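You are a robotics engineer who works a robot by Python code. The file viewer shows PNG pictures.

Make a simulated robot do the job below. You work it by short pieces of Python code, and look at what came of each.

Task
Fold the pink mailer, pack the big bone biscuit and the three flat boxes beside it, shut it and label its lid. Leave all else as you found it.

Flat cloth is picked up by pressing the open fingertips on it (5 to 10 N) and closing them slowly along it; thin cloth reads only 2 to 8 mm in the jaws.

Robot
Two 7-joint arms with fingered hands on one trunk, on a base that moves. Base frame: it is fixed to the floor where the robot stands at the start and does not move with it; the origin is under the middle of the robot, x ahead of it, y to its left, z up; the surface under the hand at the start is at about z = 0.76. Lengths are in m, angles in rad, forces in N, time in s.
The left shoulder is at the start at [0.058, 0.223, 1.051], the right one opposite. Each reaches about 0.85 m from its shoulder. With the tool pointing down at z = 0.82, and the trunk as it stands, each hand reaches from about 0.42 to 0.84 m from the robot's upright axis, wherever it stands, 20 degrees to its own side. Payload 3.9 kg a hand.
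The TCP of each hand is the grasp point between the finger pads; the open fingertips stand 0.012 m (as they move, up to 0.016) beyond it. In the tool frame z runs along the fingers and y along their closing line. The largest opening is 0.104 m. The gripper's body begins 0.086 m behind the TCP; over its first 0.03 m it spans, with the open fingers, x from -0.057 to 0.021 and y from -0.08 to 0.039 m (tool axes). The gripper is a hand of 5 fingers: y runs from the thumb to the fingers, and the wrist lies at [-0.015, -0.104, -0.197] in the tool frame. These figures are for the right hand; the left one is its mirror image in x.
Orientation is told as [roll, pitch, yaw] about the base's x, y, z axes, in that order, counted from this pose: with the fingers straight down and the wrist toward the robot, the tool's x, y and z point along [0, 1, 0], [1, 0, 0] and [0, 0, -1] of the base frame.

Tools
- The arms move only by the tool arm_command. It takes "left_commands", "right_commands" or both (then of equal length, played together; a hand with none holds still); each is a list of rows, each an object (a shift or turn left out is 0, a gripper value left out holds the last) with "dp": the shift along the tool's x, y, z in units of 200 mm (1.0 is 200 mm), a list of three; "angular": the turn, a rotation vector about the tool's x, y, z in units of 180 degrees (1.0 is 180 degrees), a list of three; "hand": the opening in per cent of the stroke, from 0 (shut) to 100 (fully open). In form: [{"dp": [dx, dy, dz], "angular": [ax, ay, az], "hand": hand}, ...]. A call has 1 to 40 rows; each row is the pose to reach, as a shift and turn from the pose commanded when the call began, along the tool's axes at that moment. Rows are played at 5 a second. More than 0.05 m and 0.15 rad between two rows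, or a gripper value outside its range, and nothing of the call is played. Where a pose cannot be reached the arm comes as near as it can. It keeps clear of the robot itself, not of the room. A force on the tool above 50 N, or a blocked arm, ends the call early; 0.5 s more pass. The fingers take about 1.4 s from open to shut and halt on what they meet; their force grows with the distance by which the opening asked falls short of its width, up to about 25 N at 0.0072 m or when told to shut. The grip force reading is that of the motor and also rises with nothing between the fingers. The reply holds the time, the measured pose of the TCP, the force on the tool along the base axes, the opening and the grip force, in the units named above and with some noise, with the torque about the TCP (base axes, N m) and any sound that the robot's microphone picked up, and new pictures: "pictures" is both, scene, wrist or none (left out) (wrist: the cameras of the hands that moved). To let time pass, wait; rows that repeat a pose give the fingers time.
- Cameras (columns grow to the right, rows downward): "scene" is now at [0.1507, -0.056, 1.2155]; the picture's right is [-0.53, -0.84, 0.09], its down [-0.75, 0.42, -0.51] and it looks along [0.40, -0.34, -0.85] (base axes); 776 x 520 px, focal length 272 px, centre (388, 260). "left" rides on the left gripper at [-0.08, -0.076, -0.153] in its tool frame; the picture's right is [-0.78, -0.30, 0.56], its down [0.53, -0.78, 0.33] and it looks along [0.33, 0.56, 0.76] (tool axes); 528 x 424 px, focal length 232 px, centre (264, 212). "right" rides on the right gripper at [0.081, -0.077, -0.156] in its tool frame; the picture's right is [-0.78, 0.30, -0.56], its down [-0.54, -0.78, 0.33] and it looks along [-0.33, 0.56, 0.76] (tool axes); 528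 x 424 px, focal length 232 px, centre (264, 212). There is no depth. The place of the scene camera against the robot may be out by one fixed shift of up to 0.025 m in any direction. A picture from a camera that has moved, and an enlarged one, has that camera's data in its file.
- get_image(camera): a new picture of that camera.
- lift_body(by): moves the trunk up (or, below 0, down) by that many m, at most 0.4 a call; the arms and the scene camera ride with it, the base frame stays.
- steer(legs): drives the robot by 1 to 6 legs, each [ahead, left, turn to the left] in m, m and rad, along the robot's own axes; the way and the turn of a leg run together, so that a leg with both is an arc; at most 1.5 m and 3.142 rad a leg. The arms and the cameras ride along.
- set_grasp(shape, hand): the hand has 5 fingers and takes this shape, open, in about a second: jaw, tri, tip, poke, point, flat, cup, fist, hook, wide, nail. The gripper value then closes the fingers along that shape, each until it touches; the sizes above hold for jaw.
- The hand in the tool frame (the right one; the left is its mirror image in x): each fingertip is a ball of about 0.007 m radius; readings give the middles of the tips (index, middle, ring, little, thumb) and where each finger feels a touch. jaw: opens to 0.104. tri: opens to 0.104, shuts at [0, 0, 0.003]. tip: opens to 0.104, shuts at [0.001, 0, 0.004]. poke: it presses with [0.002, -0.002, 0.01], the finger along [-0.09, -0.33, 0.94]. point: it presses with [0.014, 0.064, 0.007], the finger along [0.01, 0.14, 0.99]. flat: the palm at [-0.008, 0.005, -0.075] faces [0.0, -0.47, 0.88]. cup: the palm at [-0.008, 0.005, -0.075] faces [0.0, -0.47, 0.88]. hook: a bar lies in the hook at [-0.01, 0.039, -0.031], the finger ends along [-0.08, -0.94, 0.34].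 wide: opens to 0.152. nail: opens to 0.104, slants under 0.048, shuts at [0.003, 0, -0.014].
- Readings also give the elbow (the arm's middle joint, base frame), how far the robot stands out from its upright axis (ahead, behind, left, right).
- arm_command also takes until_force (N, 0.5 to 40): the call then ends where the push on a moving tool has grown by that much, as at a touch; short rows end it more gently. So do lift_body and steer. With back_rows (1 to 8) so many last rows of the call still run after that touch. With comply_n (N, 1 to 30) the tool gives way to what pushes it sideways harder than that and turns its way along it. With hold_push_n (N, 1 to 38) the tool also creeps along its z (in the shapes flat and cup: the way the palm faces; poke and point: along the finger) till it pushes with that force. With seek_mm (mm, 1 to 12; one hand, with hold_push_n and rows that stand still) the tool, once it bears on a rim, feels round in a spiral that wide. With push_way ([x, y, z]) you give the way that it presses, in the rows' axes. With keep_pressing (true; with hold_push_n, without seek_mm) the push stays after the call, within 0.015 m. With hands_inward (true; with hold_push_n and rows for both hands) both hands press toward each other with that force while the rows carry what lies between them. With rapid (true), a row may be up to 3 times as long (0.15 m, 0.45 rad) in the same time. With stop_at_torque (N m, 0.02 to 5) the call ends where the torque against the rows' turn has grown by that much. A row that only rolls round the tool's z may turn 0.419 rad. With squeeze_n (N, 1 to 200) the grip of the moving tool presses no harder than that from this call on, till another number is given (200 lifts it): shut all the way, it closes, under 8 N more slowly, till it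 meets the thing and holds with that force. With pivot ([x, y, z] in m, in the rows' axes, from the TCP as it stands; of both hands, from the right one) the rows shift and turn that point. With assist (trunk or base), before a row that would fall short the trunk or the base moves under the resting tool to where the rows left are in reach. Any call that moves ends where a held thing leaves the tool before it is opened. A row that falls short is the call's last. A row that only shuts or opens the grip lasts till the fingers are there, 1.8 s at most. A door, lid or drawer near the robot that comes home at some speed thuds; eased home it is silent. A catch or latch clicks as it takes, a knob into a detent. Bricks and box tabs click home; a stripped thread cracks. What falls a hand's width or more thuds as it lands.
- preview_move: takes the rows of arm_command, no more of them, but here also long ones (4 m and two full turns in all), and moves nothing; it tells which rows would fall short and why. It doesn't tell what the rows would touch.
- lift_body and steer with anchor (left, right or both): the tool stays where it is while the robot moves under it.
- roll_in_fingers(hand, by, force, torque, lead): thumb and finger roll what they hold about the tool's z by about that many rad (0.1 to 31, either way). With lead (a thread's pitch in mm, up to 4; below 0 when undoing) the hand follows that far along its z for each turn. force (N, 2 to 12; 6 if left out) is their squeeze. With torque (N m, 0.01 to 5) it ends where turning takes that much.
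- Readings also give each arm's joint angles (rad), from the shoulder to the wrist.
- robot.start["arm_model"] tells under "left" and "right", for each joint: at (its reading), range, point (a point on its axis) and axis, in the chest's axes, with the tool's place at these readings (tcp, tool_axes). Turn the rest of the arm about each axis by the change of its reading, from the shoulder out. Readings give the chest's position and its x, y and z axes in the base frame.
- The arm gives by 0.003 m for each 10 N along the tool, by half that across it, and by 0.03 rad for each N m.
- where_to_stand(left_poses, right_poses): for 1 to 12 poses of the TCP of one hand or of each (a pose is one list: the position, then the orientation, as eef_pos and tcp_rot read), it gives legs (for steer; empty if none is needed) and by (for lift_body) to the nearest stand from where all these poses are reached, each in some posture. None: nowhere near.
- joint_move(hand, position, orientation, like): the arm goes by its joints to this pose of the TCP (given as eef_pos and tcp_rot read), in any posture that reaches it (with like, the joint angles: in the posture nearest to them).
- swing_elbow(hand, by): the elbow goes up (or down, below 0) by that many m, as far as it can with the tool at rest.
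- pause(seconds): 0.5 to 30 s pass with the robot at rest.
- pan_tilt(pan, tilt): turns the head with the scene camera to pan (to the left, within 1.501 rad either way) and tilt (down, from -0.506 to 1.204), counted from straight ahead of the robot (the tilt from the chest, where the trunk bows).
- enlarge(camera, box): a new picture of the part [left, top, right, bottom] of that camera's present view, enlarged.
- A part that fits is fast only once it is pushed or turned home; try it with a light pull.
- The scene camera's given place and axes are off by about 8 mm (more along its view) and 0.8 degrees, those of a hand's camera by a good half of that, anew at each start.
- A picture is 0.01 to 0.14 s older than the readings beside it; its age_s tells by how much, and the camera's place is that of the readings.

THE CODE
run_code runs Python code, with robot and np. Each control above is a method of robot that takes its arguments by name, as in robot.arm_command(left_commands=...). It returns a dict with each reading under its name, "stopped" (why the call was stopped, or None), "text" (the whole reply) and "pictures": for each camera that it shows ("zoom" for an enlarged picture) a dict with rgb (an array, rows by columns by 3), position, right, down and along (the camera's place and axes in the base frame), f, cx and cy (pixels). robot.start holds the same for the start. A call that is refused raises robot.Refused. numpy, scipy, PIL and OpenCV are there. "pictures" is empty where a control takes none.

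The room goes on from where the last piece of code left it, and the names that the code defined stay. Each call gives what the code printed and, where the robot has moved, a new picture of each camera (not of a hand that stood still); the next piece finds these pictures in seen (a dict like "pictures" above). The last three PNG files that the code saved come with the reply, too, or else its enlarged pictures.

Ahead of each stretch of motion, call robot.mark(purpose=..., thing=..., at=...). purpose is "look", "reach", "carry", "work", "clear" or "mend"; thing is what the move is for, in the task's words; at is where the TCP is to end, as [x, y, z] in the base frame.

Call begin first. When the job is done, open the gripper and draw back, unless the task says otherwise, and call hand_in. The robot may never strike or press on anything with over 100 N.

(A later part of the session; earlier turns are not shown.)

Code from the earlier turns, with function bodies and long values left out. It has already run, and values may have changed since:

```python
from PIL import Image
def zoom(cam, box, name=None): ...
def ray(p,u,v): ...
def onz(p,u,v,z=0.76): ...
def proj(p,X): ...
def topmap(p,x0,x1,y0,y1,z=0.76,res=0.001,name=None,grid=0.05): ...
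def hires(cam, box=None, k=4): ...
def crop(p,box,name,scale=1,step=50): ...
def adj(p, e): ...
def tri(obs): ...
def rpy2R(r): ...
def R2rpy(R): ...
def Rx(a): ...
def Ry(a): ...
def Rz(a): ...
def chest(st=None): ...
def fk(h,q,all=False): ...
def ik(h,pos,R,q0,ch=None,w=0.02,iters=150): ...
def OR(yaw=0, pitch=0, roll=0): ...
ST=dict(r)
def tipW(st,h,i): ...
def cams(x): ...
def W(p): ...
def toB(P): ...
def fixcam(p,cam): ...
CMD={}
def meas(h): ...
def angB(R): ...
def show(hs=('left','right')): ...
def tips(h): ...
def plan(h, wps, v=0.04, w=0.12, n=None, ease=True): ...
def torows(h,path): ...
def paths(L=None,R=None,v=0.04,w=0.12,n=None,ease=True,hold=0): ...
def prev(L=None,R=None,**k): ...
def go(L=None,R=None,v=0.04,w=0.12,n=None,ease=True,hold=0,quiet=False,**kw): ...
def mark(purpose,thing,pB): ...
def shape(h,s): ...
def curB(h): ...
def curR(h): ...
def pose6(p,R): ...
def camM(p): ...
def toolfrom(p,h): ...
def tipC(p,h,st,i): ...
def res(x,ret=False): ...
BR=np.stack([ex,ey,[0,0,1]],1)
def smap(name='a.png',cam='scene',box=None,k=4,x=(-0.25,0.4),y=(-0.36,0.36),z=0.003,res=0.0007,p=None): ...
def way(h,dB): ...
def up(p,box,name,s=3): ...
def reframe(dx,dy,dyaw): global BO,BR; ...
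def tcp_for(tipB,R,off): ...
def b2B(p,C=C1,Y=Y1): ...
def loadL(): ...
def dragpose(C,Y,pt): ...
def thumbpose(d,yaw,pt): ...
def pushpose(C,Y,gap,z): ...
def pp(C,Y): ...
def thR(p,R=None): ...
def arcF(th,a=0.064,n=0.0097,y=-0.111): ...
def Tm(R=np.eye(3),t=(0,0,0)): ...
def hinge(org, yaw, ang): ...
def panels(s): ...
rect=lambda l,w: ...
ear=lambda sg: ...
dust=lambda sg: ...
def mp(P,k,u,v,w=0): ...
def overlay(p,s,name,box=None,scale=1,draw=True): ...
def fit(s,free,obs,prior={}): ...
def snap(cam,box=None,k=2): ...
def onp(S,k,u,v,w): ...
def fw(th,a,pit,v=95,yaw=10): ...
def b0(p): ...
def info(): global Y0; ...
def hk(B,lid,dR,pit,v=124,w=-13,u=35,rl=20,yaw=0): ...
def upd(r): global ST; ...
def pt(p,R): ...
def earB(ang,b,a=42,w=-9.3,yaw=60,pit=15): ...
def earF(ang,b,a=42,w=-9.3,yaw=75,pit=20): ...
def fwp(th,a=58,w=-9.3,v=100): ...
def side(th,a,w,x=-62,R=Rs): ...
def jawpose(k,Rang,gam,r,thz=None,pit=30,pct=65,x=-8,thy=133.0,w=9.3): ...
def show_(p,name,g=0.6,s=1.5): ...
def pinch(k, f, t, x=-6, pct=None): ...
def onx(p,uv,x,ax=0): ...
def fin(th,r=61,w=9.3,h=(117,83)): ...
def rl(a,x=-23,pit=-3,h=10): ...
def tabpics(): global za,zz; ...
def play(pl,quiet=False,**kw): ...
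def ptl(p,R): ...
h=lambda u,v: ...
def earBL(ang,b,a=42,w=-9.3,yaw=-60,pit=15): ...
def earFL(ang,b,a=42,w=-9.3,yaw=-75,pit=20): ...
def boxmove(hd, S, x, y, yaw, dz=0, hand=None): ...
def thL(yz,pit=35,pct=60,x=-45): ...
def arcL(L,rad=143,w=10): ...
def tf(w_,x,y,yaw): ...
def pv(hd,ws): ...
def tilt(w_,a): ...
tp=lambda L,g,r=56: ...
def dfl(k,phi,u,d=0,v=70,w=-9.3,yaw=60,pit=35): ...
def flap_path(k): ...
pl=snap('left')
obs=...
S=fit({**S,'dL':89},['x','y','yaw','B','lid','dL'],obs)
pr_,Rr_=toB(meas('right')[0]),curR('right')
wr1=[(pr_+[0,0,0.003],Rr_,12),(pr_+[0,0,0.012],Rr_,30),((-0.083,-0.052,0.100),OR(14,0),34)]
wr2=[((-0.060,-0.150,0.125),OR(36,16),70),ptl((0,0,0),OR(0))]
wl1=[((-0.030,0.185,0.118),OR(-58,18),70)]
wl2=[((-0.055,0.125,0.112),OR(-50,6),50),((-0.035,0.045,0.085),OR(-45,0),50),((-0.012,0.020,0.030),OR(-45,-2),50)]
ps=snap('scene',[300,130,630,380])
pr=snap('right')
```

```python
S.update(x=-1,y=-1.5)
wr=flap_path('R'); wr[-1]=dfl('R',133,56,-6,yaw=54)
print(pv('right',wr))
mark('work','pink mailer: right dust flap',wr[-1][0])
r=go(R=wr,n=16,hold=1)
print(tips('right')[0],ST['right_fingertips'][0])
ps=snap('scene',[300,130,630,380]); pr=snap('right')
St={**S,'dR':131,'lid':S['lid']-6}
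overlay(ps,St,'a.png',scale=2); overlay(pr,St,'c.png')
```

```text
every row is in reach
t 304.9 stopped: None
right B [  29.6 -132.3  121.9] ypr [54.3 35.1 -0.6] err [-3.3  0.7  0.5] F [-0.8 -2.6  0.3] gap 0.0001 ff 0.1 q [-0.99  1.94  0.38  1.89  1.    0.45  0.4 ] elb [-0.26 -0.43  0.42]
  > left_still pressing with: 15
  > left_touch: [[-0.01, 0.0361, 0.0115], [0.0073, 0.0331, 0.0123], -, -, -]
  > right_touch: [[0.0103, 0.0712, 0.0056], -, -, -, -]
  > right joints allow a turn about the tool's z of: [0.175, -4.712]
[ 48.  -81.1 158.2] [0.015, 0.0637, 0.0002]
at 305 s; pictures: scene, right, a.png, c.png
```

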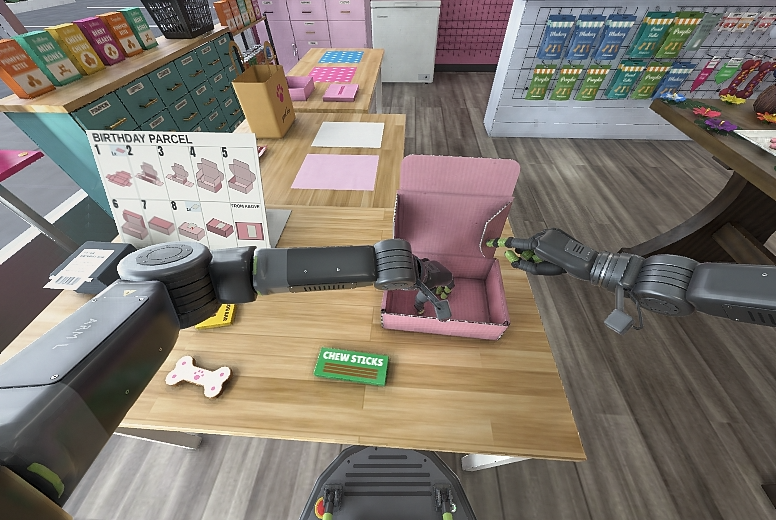

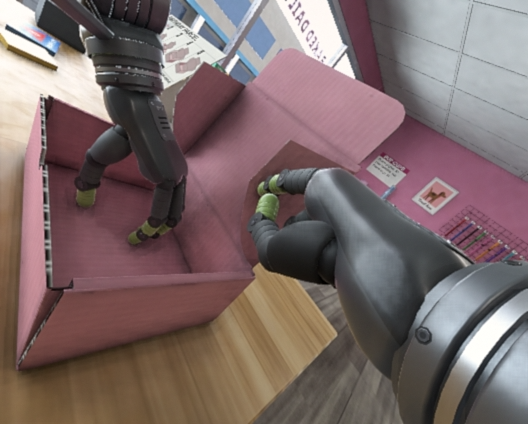

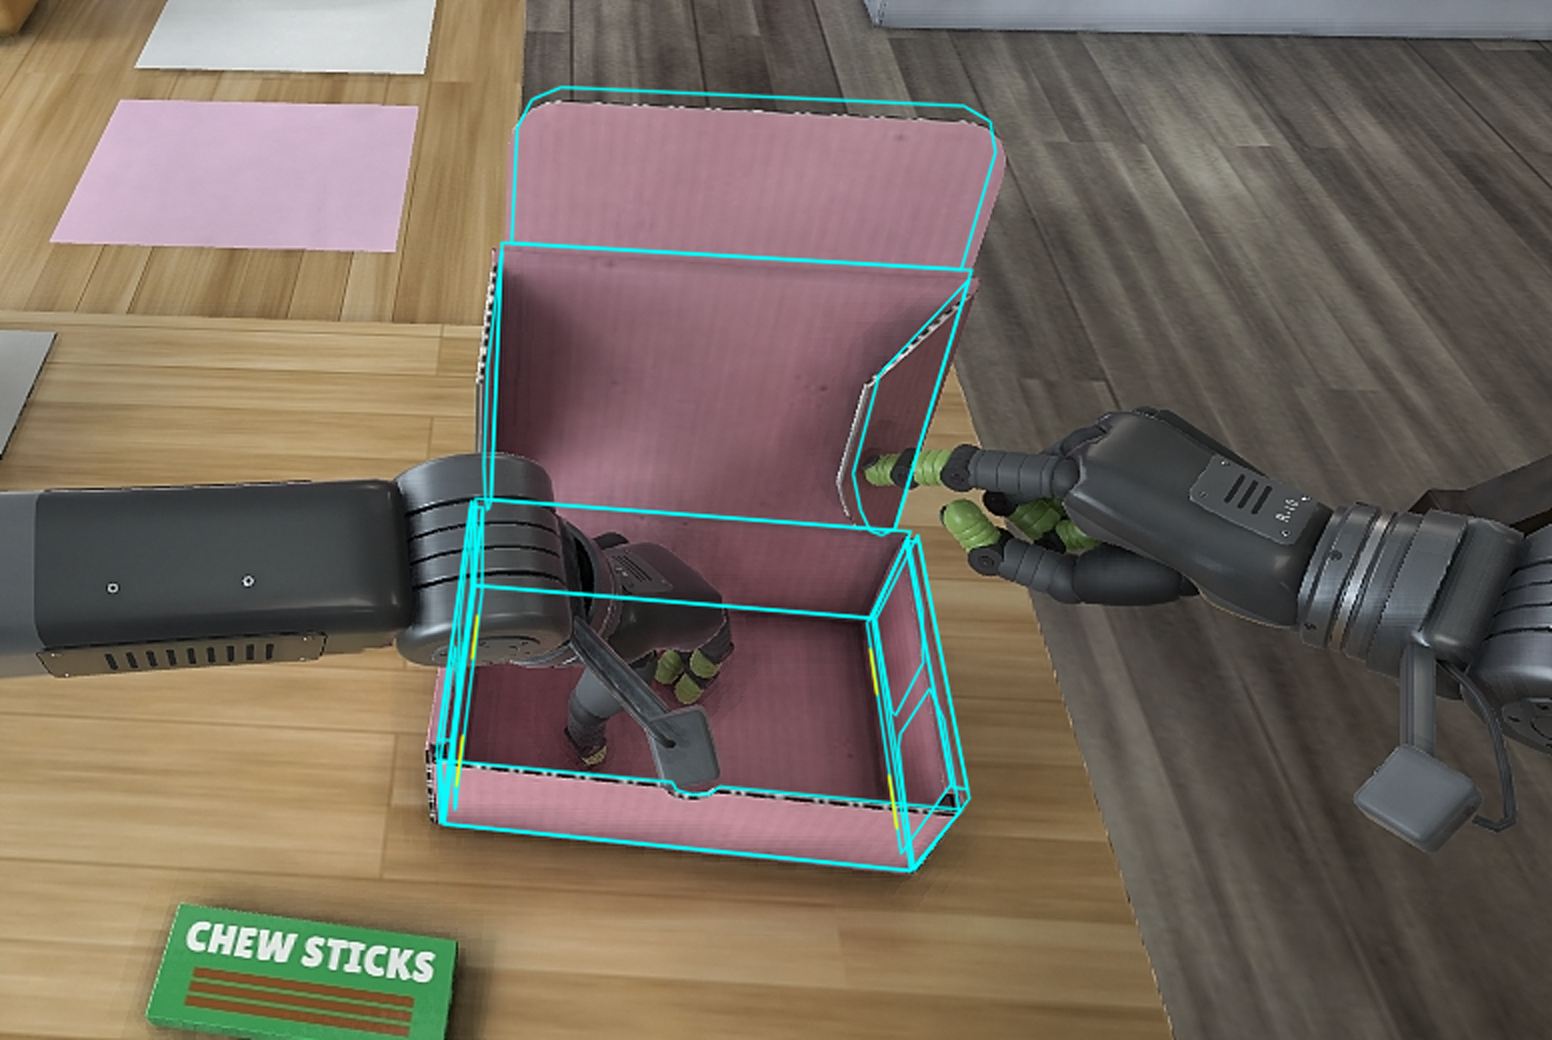

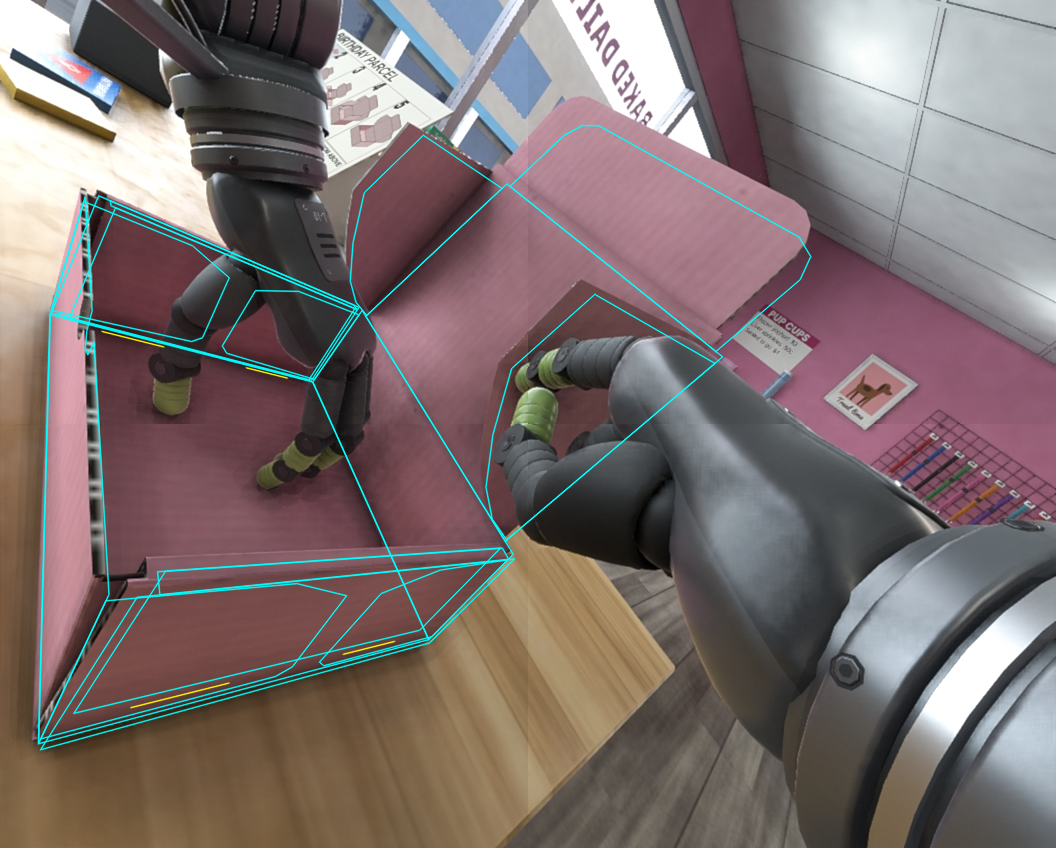

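```python
S['dR']=94
def tk(e,t,pit,hand,u=56,y=-65,up=0,yaw=0):
    s=dict(S); s['lid']=180-S['B']-e; s['tuck']=t
    return (onp(s,'tuck',u+up,y,-1.15),OR(yaw,pit),hand)
e0=180-S['B']-S['lid']; print(e0)
w_out=[(*pt(np.array([0.025,-0.130,0.165]),OR(52,32)),100),(*pt(np.array([-0.010,-0.160,0.230]),OR(40,28)),100)]
w_app=[((0.020,-0.110,0.320),OR(15,18),60),tk(e0,0,12,45,up=42),tk(e0,0,10,30)]
w_tk=[tk(88,5,16,0),tk(92,18,22,0),tk(98,35,30,0),tk(104,55,40,0),tk(109,78,50,0),tk(112,101,60,0)]
for w_ in w_out+w_app+w_tk: print(np.round(1000*np.array(w_[0])))
print(pv('right',w_out+w_app+w_tk))
```

```text
98.5
[   2. -182.  129.]
[ -45. -207.  198.]
[  20. -110.  320.]
[119. -66. 327.]
[113. -66. 285.]
[ 70. -66. 287.]
[ 72. -66. 286.]
[ 78. -66. 280.]
[ 82. -66. 270.]
[ 83. -66. 253.]
[ 83. -66. 232.]
every row is in reach
at 305 s; pictures: scene
```

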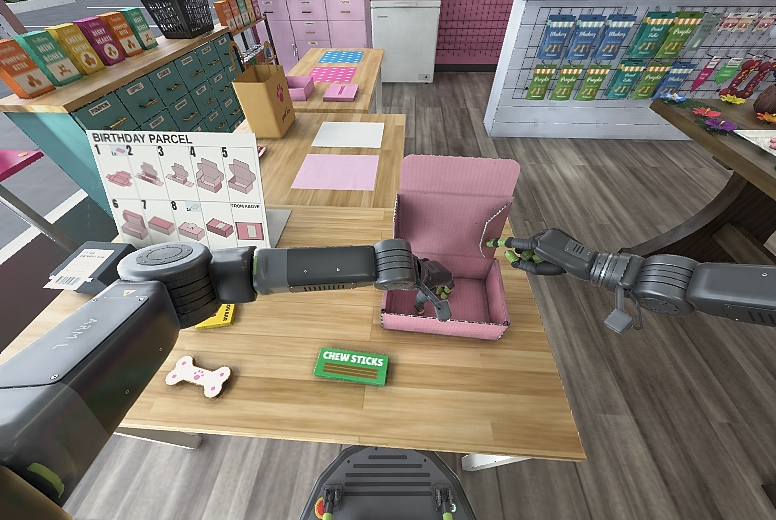

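```python
w_out=[(*pt(np.array([0.035,-0.128,0.168]),OR(52,32)),100),(*pt(np.array([0.045,-0.150,0.250]),OR(36,25)),100),((0.050,-0.135,0.324),OR(14,16),100)]
mark('reach','pink mailer: tuck flap',w_app[2][0])
r=go(R=w_out,n=12,quiet=True)
shape('right','jaw')
r=go(R=[tk(e0-1,0,12,55,up=42)],n=5,hold=1)
ps=snap('scene',[300,130,630,380]); pr=snap('right'); pl=snap('left')
overlay(ps,S,'a.png',scale=2); overlay(pr,S,'c.png')
```

```text
right jaw None [[6.0, 58.0, 4.0], [-11.0, 54.0, 4.0], [-28.0, 54.0, 1.0], [-43.0, 47.0, -14.0], [1.0, -56.0, 3.0]] 0.0948
t 311.7 stopped: None
right B [114.5 -64.5 326.5] ypr [-0.2 12.1 -0.1] err [-0.5  2.  -0.7] F [-0.2  0.4  0.6] gap 0.0582 ff 0.1 q [-0.61  2.5   0.75  1.87  1.29 -0.9   1.42] elb [-0.21 -0.3   0.58]
  > left_still pressing with: 15
  > left_touch: [[-0.0098, 0.0342, 0.0123], [0.0086, 0.0321, 0.0123], -, -, -]
  > right joints allow a turn about the tool's z of: [0.698, -2.094]
at 312 s; pictures: scene, right, a.png, c.png
```

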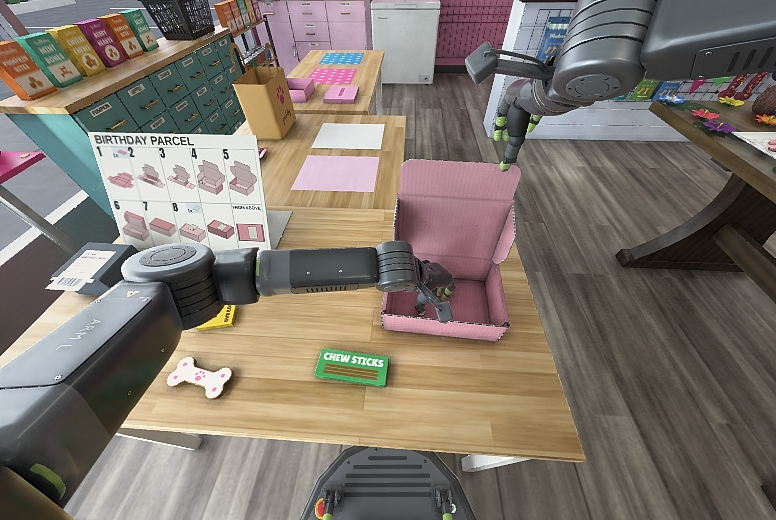

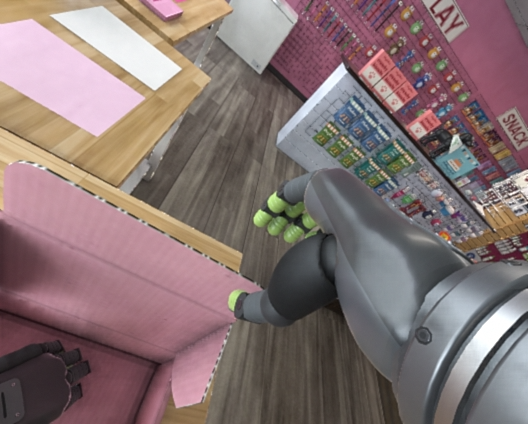

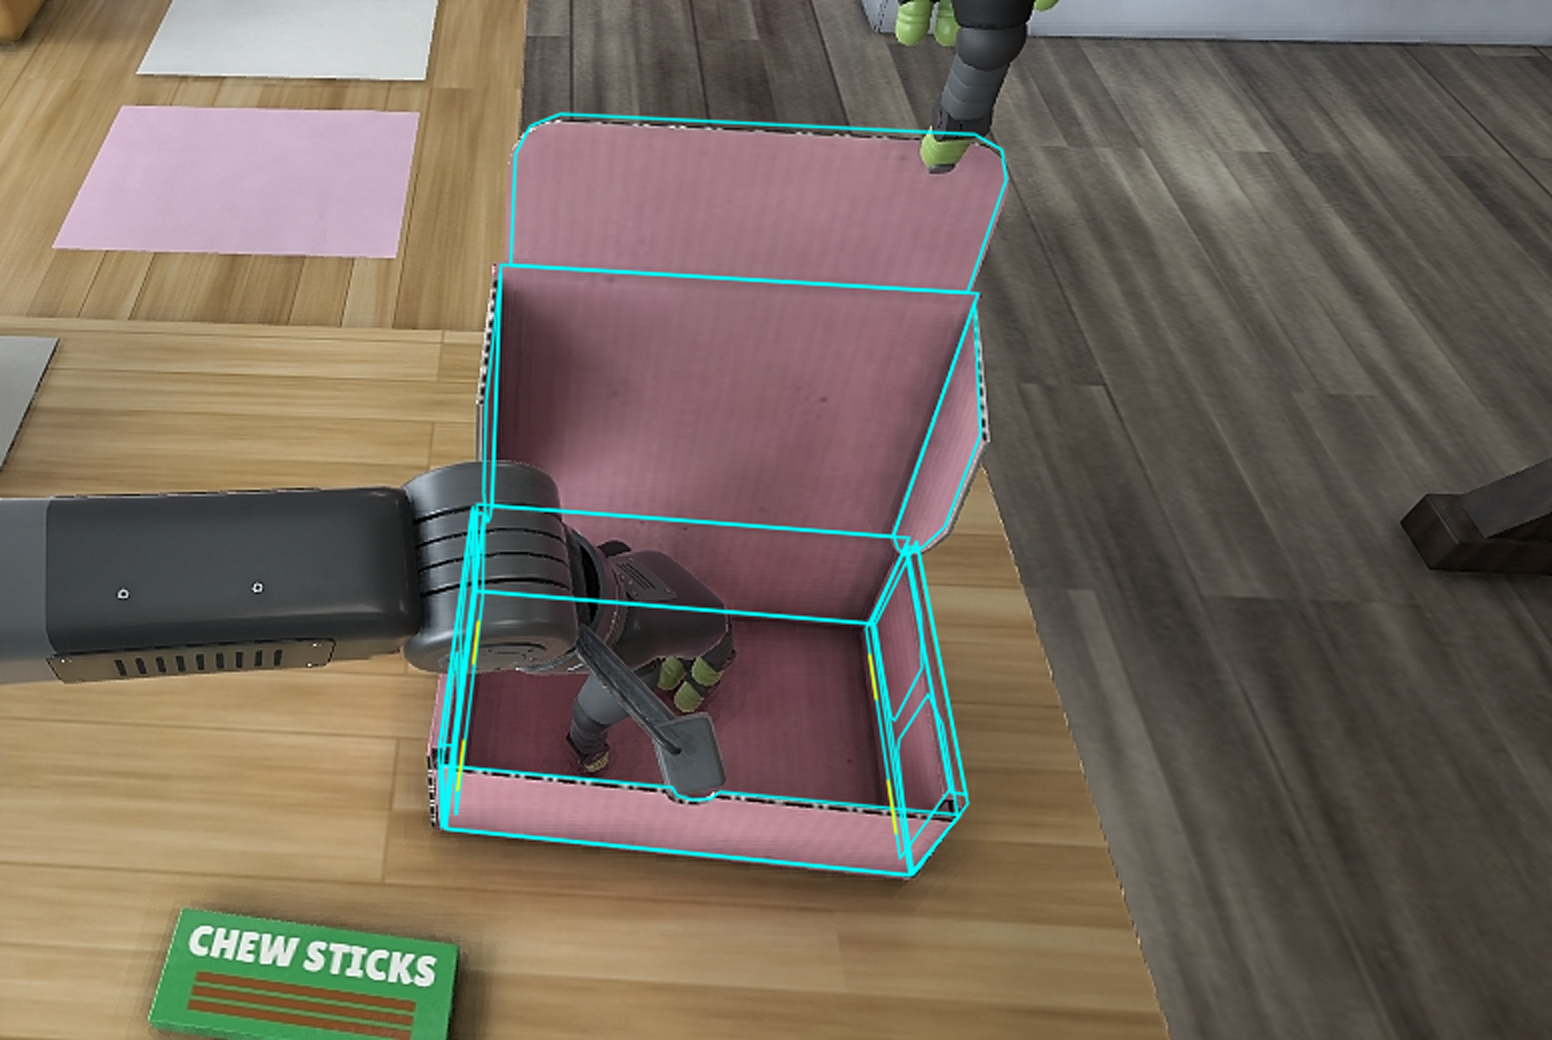

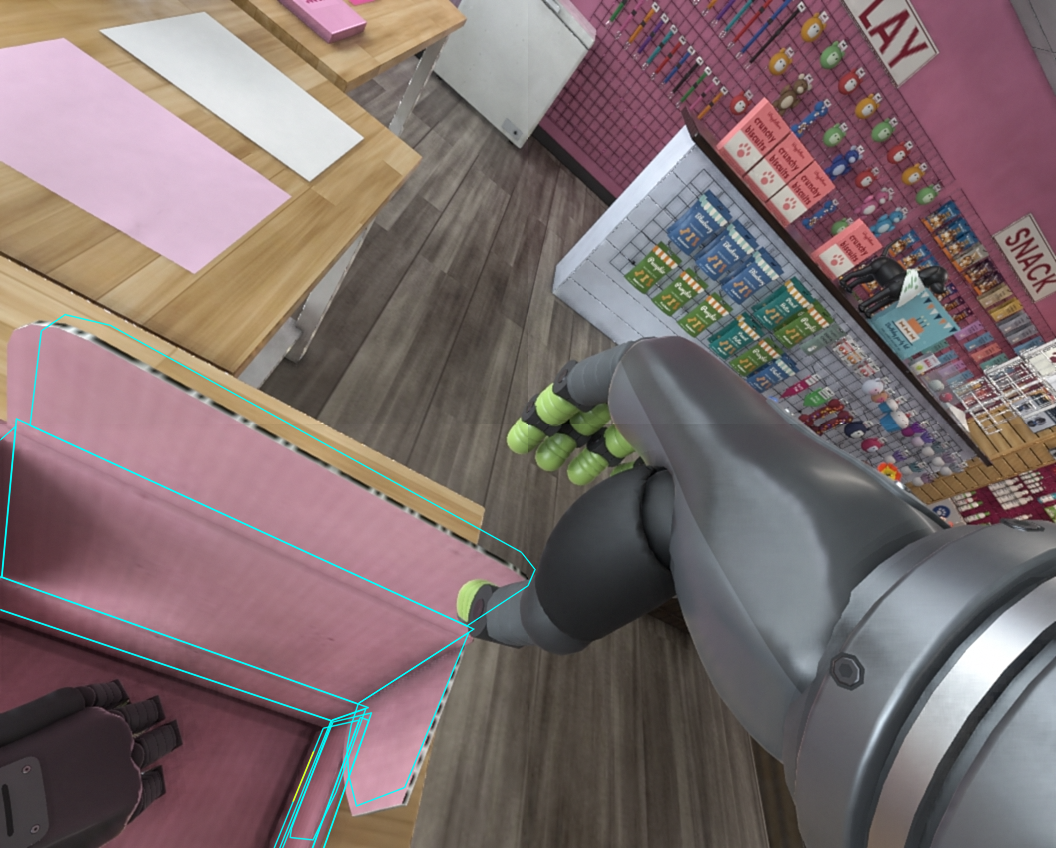

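```python
r=go(R=[tk(e0,6,12,22)],n=5,quiet=True)
r=go(R=[tk(e0,6,12,0)],n=1,hold=1,squeeze_n=13)
w_tk=[tk(90,12,18,0),tk(93,24,24,0),tk(98,38,31,0),tk(104,57,41,0),tk(109,79,51,0),tk(112,100,60,0)]
mark('work','pink mailer: tuck flap',w_tk[-1][0])
r=go(R=w_tk,n=13,hold=1)
ps=snap('scene',[300,130,630,380]); pr=snap('right'); pl=snap('left')
St={**S,'lid':180-S['B']-112,'tuck':100}
overlay(ps,St,'a.png',scale=2); overlay(pr,St,'c.png')
```

```text
t 315.2 stopped: None
right B [104.9 -63.6 284.6] ypr [-0.1 12.  -0.1] err [-2.3  2.9 -1.1] F [-0.8 -0.3 -0.1] gap 0.0003 ff 12.6 q [-0.75  2.44  0.83  1.94  1.12 -0.97  1.51] elb [-0.19 -0.32  0.55]
  > left_mean force: [0.74, -0.98, 14.01]
  > left_still pressing with: 15
  > left_touch: [[-0.0097, 0.0359, 0.0124], [0.0071, 0.0321, 0.0122], -, -, -]
  > right_mean force: [-0.2, -0.18, 0.41]
  > right_touch: [[0.0065, 0.0001, 0.0028], [-0.0111, -0.0005, 0.0029], [-0.0265, 0.0008, -0.0007], -, [0.0001, -0.0039, 0.0044]]
  > right joints allow a turn about the tool's z of: [0.873, -2.269]
t 318.5 stopped: None
right B [ 81.1 -64.1 239.6] ypr [ 0.  61.  -0.1] err [-2.3  2.4  6.4] F [-0.5 -1.4  7.6] gap 0.0002 ff 13.2 q [-1.18  2.54  0.59  2.22 -0.28 -1.77  2.34] elb [-0.13 -0.29  0.46]
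  > left_still pressing with: 15
  > left_touch: [[-0.0098, 0.0331, 0.0118], [0.0068, 0.0329, 0.0119], -, -, -]
  > right_touch: [[0.0055, 0.0018, 0.0059], [-0.0118, 0.0017, 0.0059], [-0.0273, 0.0003, 0.0003], -, [-0.0004, -0.0031, 0.0008]]
  > right joints allow a turn about the tool's z of: [0.0, -1.92]
at 319 s; pictures: scene, right, a.png, c.png
```

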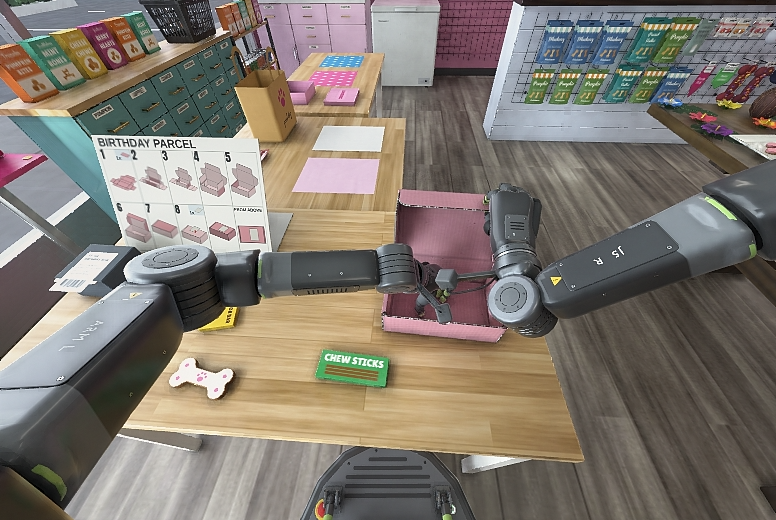

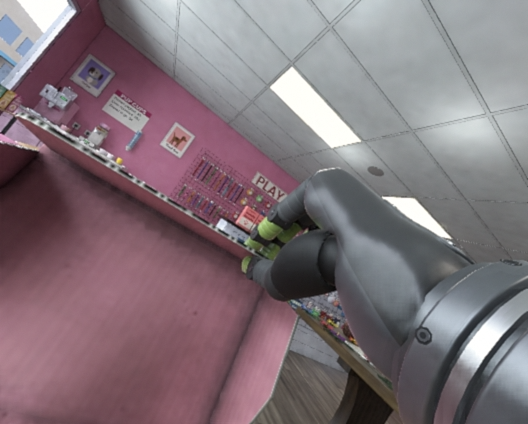

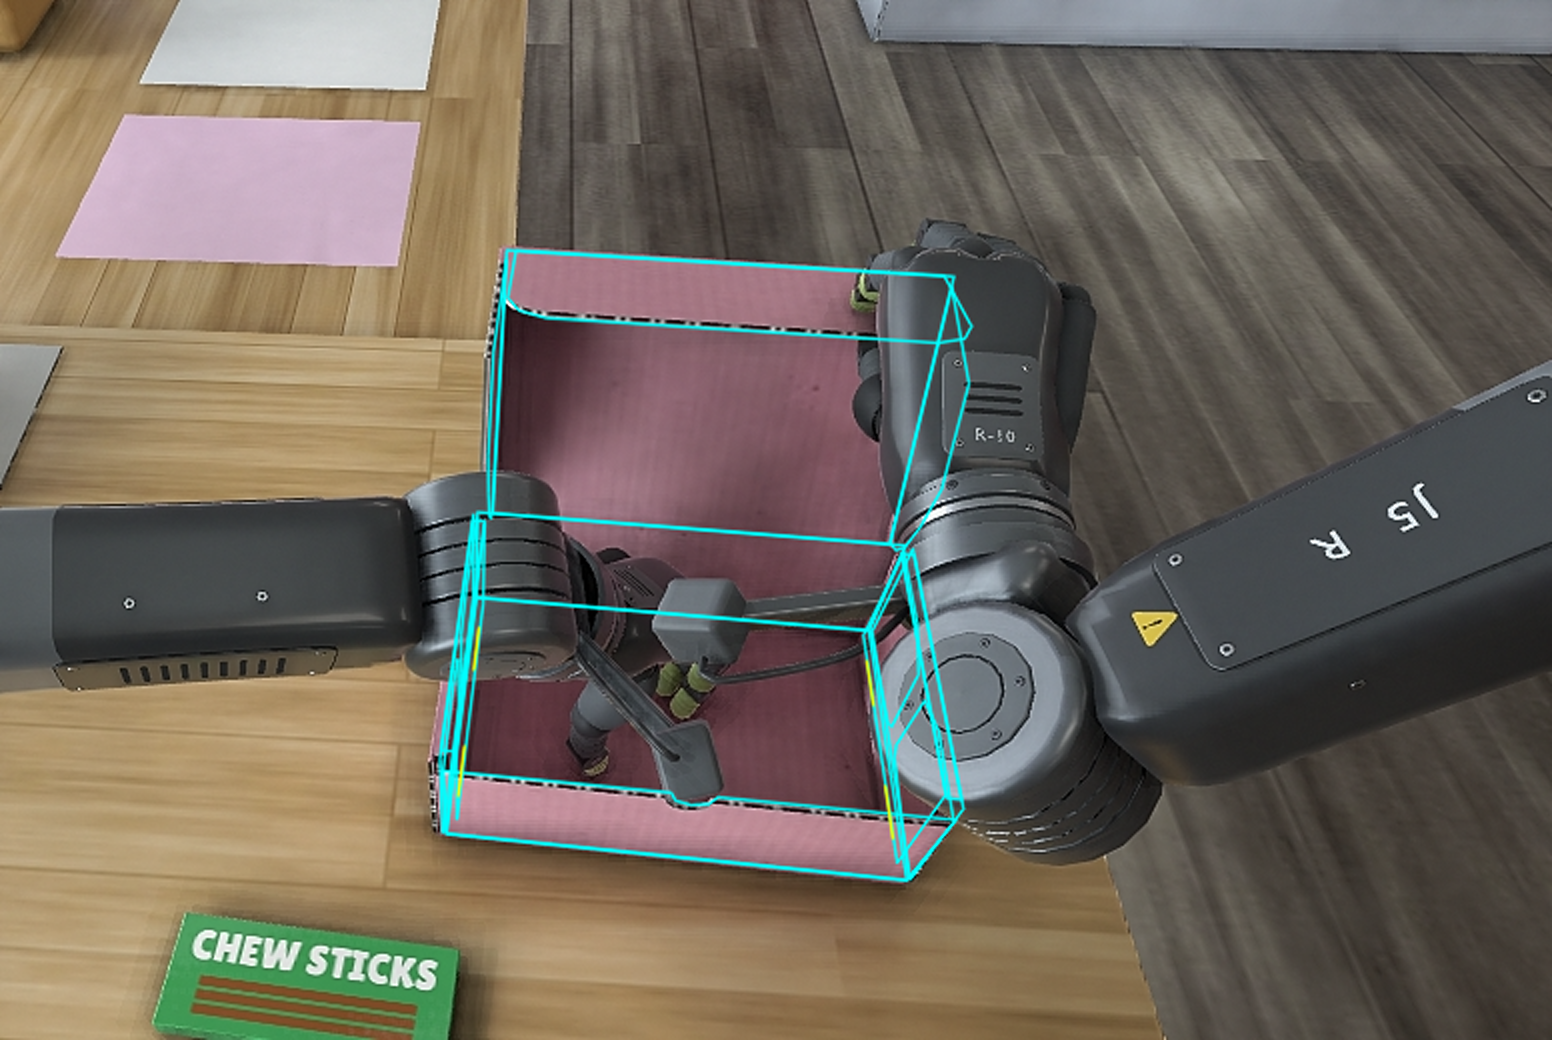

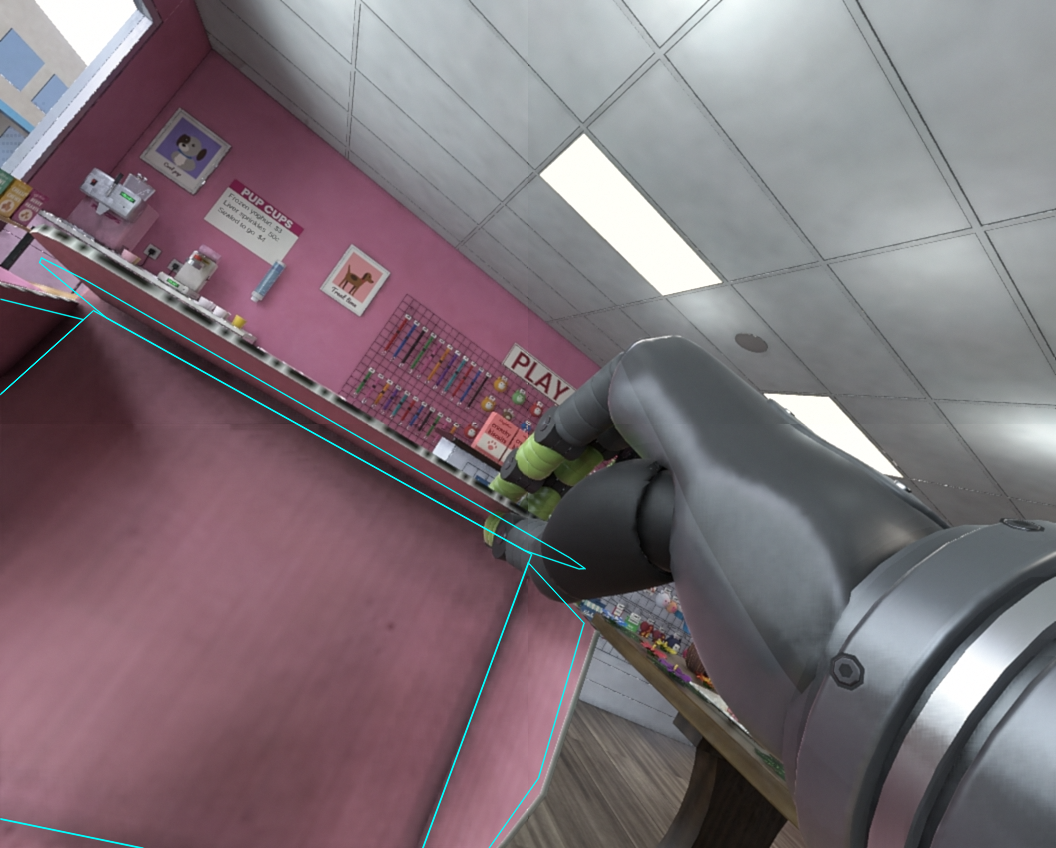

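```python
p0=toB(meas('right')[0])
wr=[(p0+[-0.004,0,0.004],OR(0,58),25),(p0+[-0.035,-0.004,0.022],OR(4,52),55),(p0+[-0.095,-0.040,0.030],OR(14,40),70),((-0.070,-0.215,0.215),OR(30,18),70)]
mark('clear','pink mailer: tuck flap',wr[-1][0])
r=go(R=wr,n=13,squeeze_n=200)
p1=snap('scene',[0,0,776,520])
print(p1['rgb'].shape)
for n_,uv in dict(band=(169,302),carob=(219,313),bone=(200,377),chew=(352,368),label=(72,278)).items(): print(n_,np.round(1000*toB(onz(p1,*uv,0.775))))
ps=snap('scene',[300,130,630,380]); pr=snap('right')
S.update(tuck=60)
overlay(ps,S,'a.png',scale=2); overlay(pr,S,'c.png')
```

```text
t 320.9 stopped: None
right B [ 24.2 -74.5 266.9] ypr [ 7.7 48.4 -0.7] err [0. 0. 0.] F [ 0.3  0.8 -0.4] gap 0.0649 ff 0.0 q [-0.9   2.3   0.54  2.5  -0.17 -1.48  2.2 ] elb [-0.19 -0.36  0.5 ]
  > left_still pressing with: 15
  > left_touch: [[-0.0099, 0.0354, 0.012], [0.008, 0.0326, 0.0125], -, -, -]
  > right hand out of reach, approached as far as the arm can: row 5 (row 5: joint 4 at its end (1 is at the shoulder); short by 0.008 m and 0.035 rad)
  > right joints allow a turn about the tool's z of: [1.047, -5.76]
(520, 776, 3)
band [-70. 639.  15.]
carob [-85. 505.  15.]
bone [-224.  469.   15.]
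chew [-174.  175.   15.]
label [-29. 934.  15.]
at 321 s; pictures: scene, right, a.png, c.png
```

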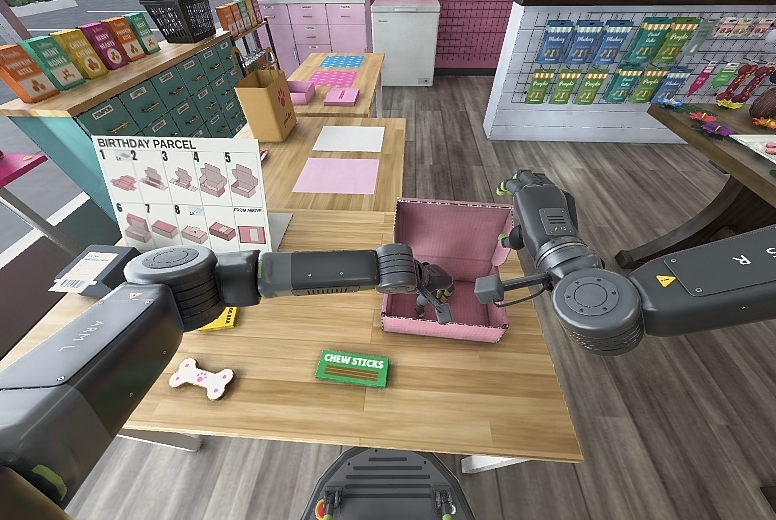

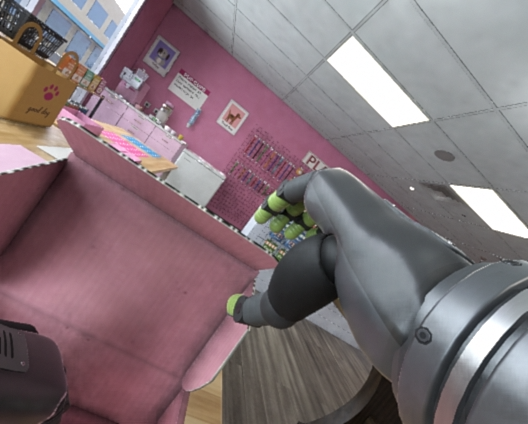

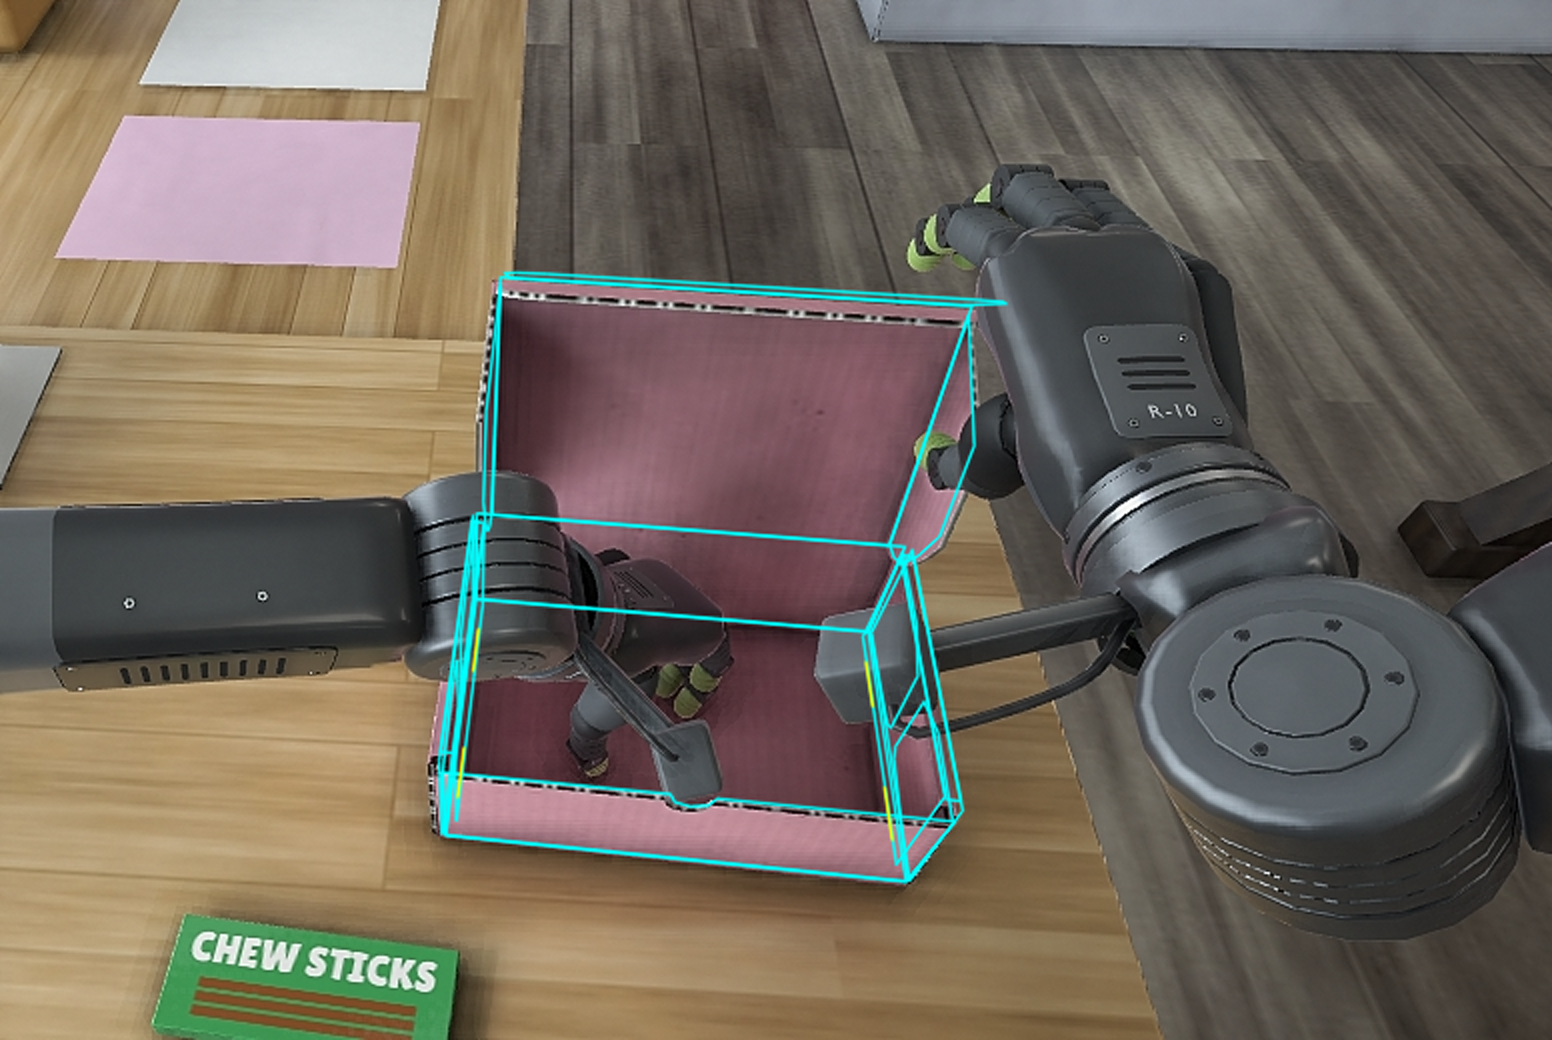

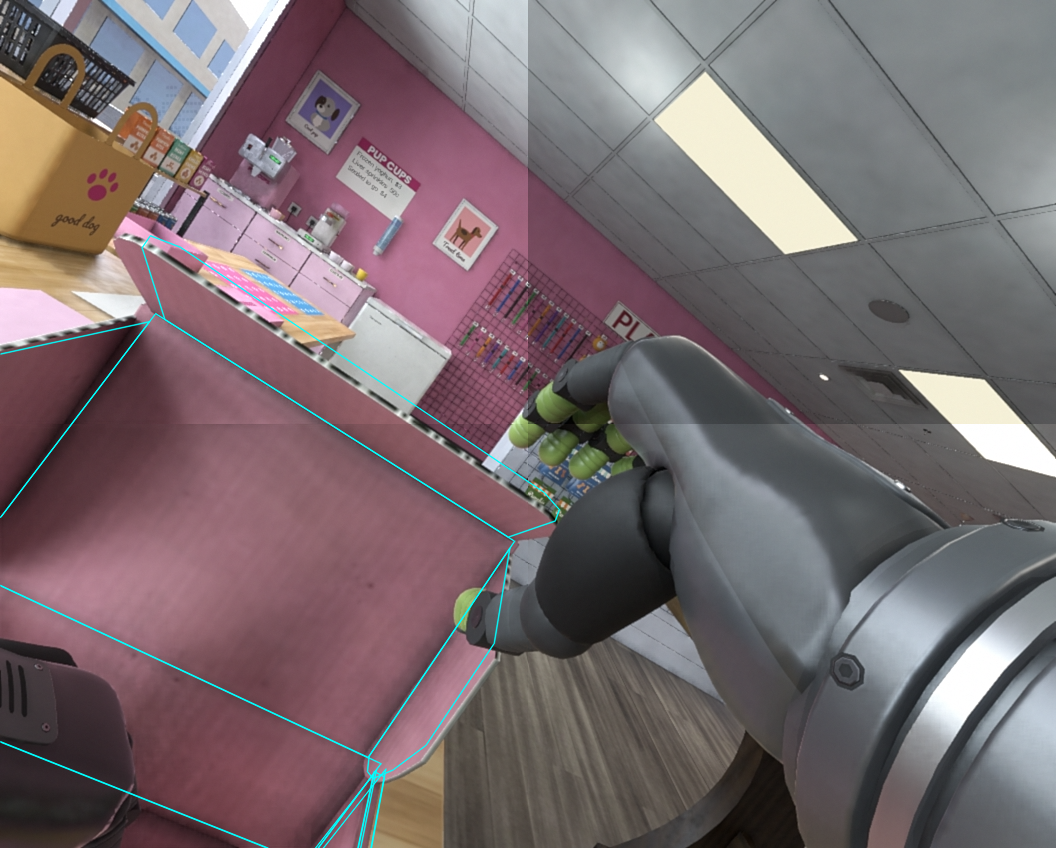

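```python
S['tuck']=67
def rect(p,uvs,z):
    P=np.array([1000*toB(onz(p,u,v,0.76+z/1000))[:2] for u,v in uvs]); c=P.mean(0)
    a=(P[1]-P[0]+P[2]-P[3])/2; b=(P[3]-P[0]+P[2]-P[1])/2
    print('c',np.round(c,1),'a',round(np.linalg.norm(a),1),round(np.degrees(np.arctan2(a[1],a[0])),1),'b',round(np.linalg.norm(b),1),round(np.degrees(np.arctan2(b[1],b[0])),1)); return c,a,b
rect(p1,[(157,284),(203,291),(181,320),(136,313)],12)
rect(p1,[(209,297),(239,297),(230,325),(197,328)],15)
zc=snap('scene',[300,335,410,405]); Image.fromarray(zc['rgb']).save('a.png')
zb=snap('scene',[150,345,250,410]); Image.fromarray(zb['rgb']).save('b.png')
zl=snap('scene',[30,230,160,310]); Image.fromarray(zl['rgb']).save('c.png')
wr=[((0.022,-0.165,0.268),OR(14,40),70),((-0.010,-0.260,0.215),OR(30,22),70),((-0.050,-0.290,0.140),OR(35,5),70)]
print(robot.preview_move(right_commands=torows('right',[(W(w_[0]),BR@w_[1],w_[2]) for w_ in wr]))['text'])
```

```text
c [-66.4 642.5] a 122.0 -93.1 b 81.2 179.8
c [-80.4 507.6] a 71.9 -81.0 b 77.5 -168.4
every row is in reach
right fingertips at the last pose, as now bent (base frame): [[0.182, -0.779, 0.898], [0.185, -0.796, 0.898], [0.187, -0.811, 0.902], [0.19, -0.826, 0.915], [0.104, -0.796, 0.892]]
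at 321 s; pictures: scene, a.png, b.png, c.png
```

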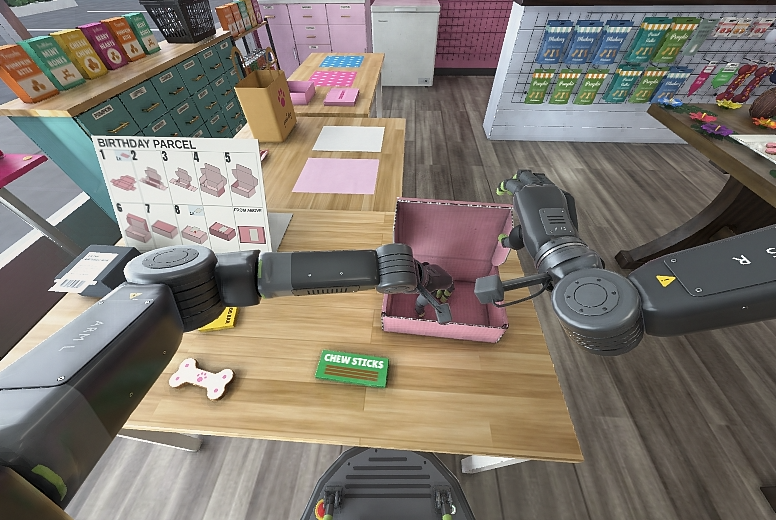

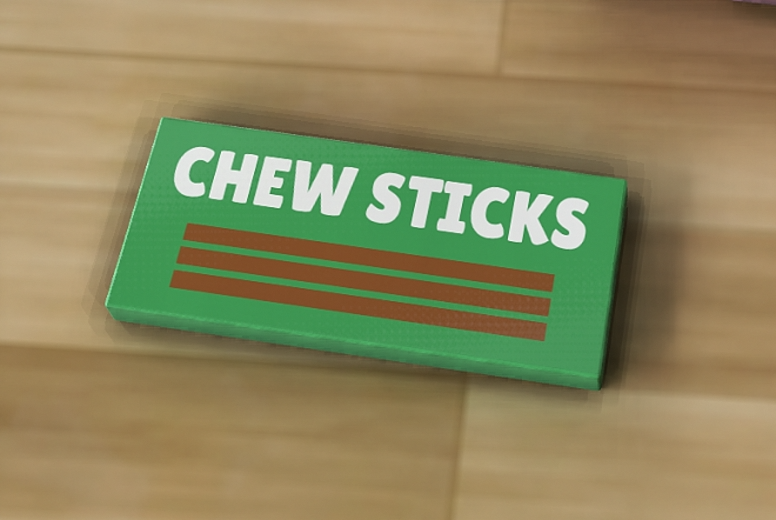

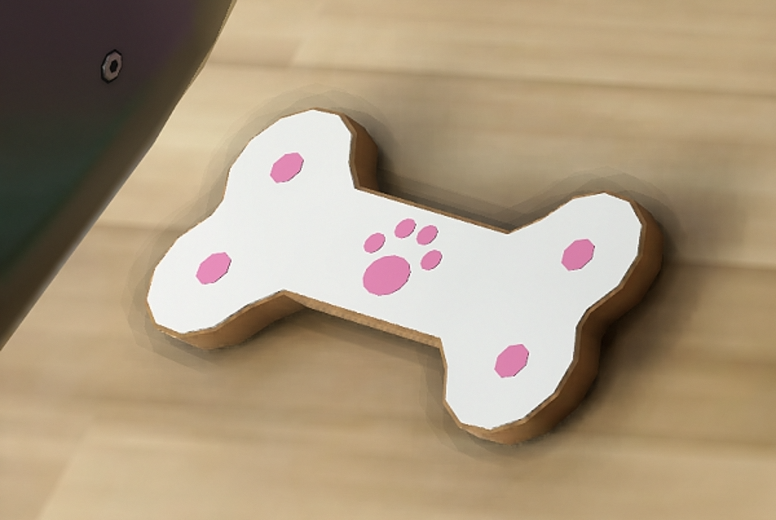

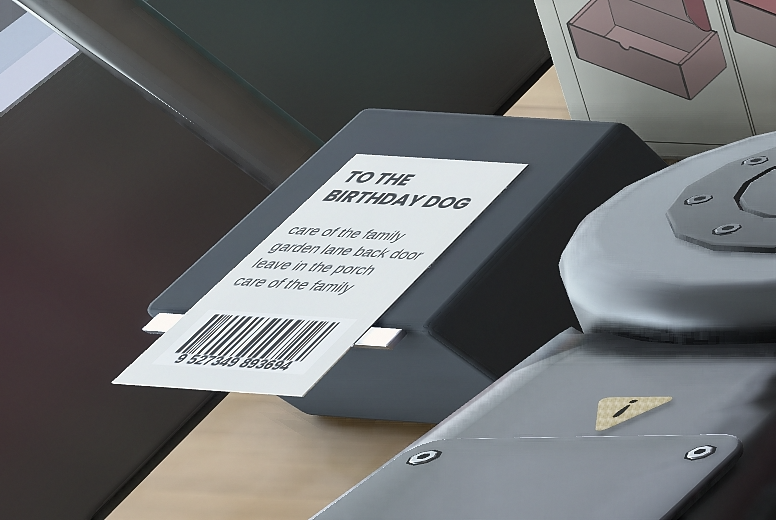

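```python
def height(p,top,bot):
    B_=toB(onz(p,*bot,0.7595)); best=min(np.arange(0,60,0.25),key=lambda z: np.linalg.norm((toB(onz(p,*top,0.7595+z/1000))-B_)[:2])); return best
print('chew h',height(zc,(603,376),(599,390)),height(zc,(107,305),(110,319)))
rect(zc,[(163,118),(626,179),(603,376),(107,305)],14)
print('bone h',height(zb,(482,430),(503,443)),height(zb,(176,333),(205,349)),height(zb,(643,238),(662,255)))
rect(zb,[(287,167),(578,254),(512,361),(213,268)],14)
rect(zb,[(357,188),(510,233),(441,338),(287,292)],14)
smap('a.png',p=zb,x=(-0.28,-0.17),y=(0.39,0.55),z=0.014,res=0.0002)
```

```text
chew h 12.75 9.5
c [-172.1  174.3] a 139.0 -91.3 b 53.9 179.1
bone h 11.0 12.5 12.0
c [-224.2  467.4] a 87.8 -98.1 b 26.1 171.9
c [-224.3  466.6] a 45.5 -97.8 b 26.2 172.4
at 321 s; pictures: a.png
```

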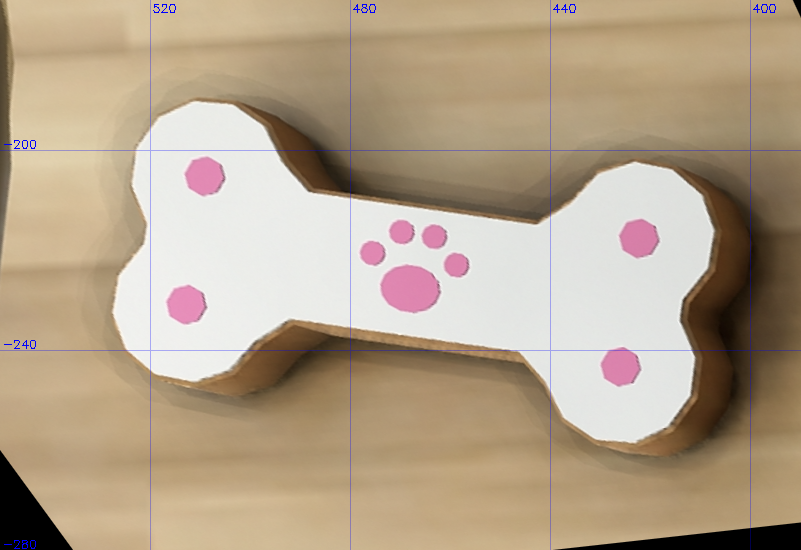

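```python
CMD['left']=meas('left'); CMD['right']=meas('right')
p0=curB('left')
wl=[(p0+[0,0,0.012],curR('left'),50),((-0.035,0.035,0.100),OR(-44,0),50),((-0.075,0.170,0.130),OR(-32,0),70),((-0.085,0.480,0.120),OR(-10,0),90),((-0.068,0.636,0.065),OR(-2,0),98)]
print(pv('left',wl+[((-0.066,0.636,0.012),OR(-2,0),98)]))
print(pv('left',[((-0.07,0.2,0.13),OR(-10),80),((-0.03,0.0,0.125),OR(0),80),((0.003,-0.006,0.014),OR(0),80)]))
```

```text
every row is in reach
every row is in reach
at 321 s; pictures: scene
```

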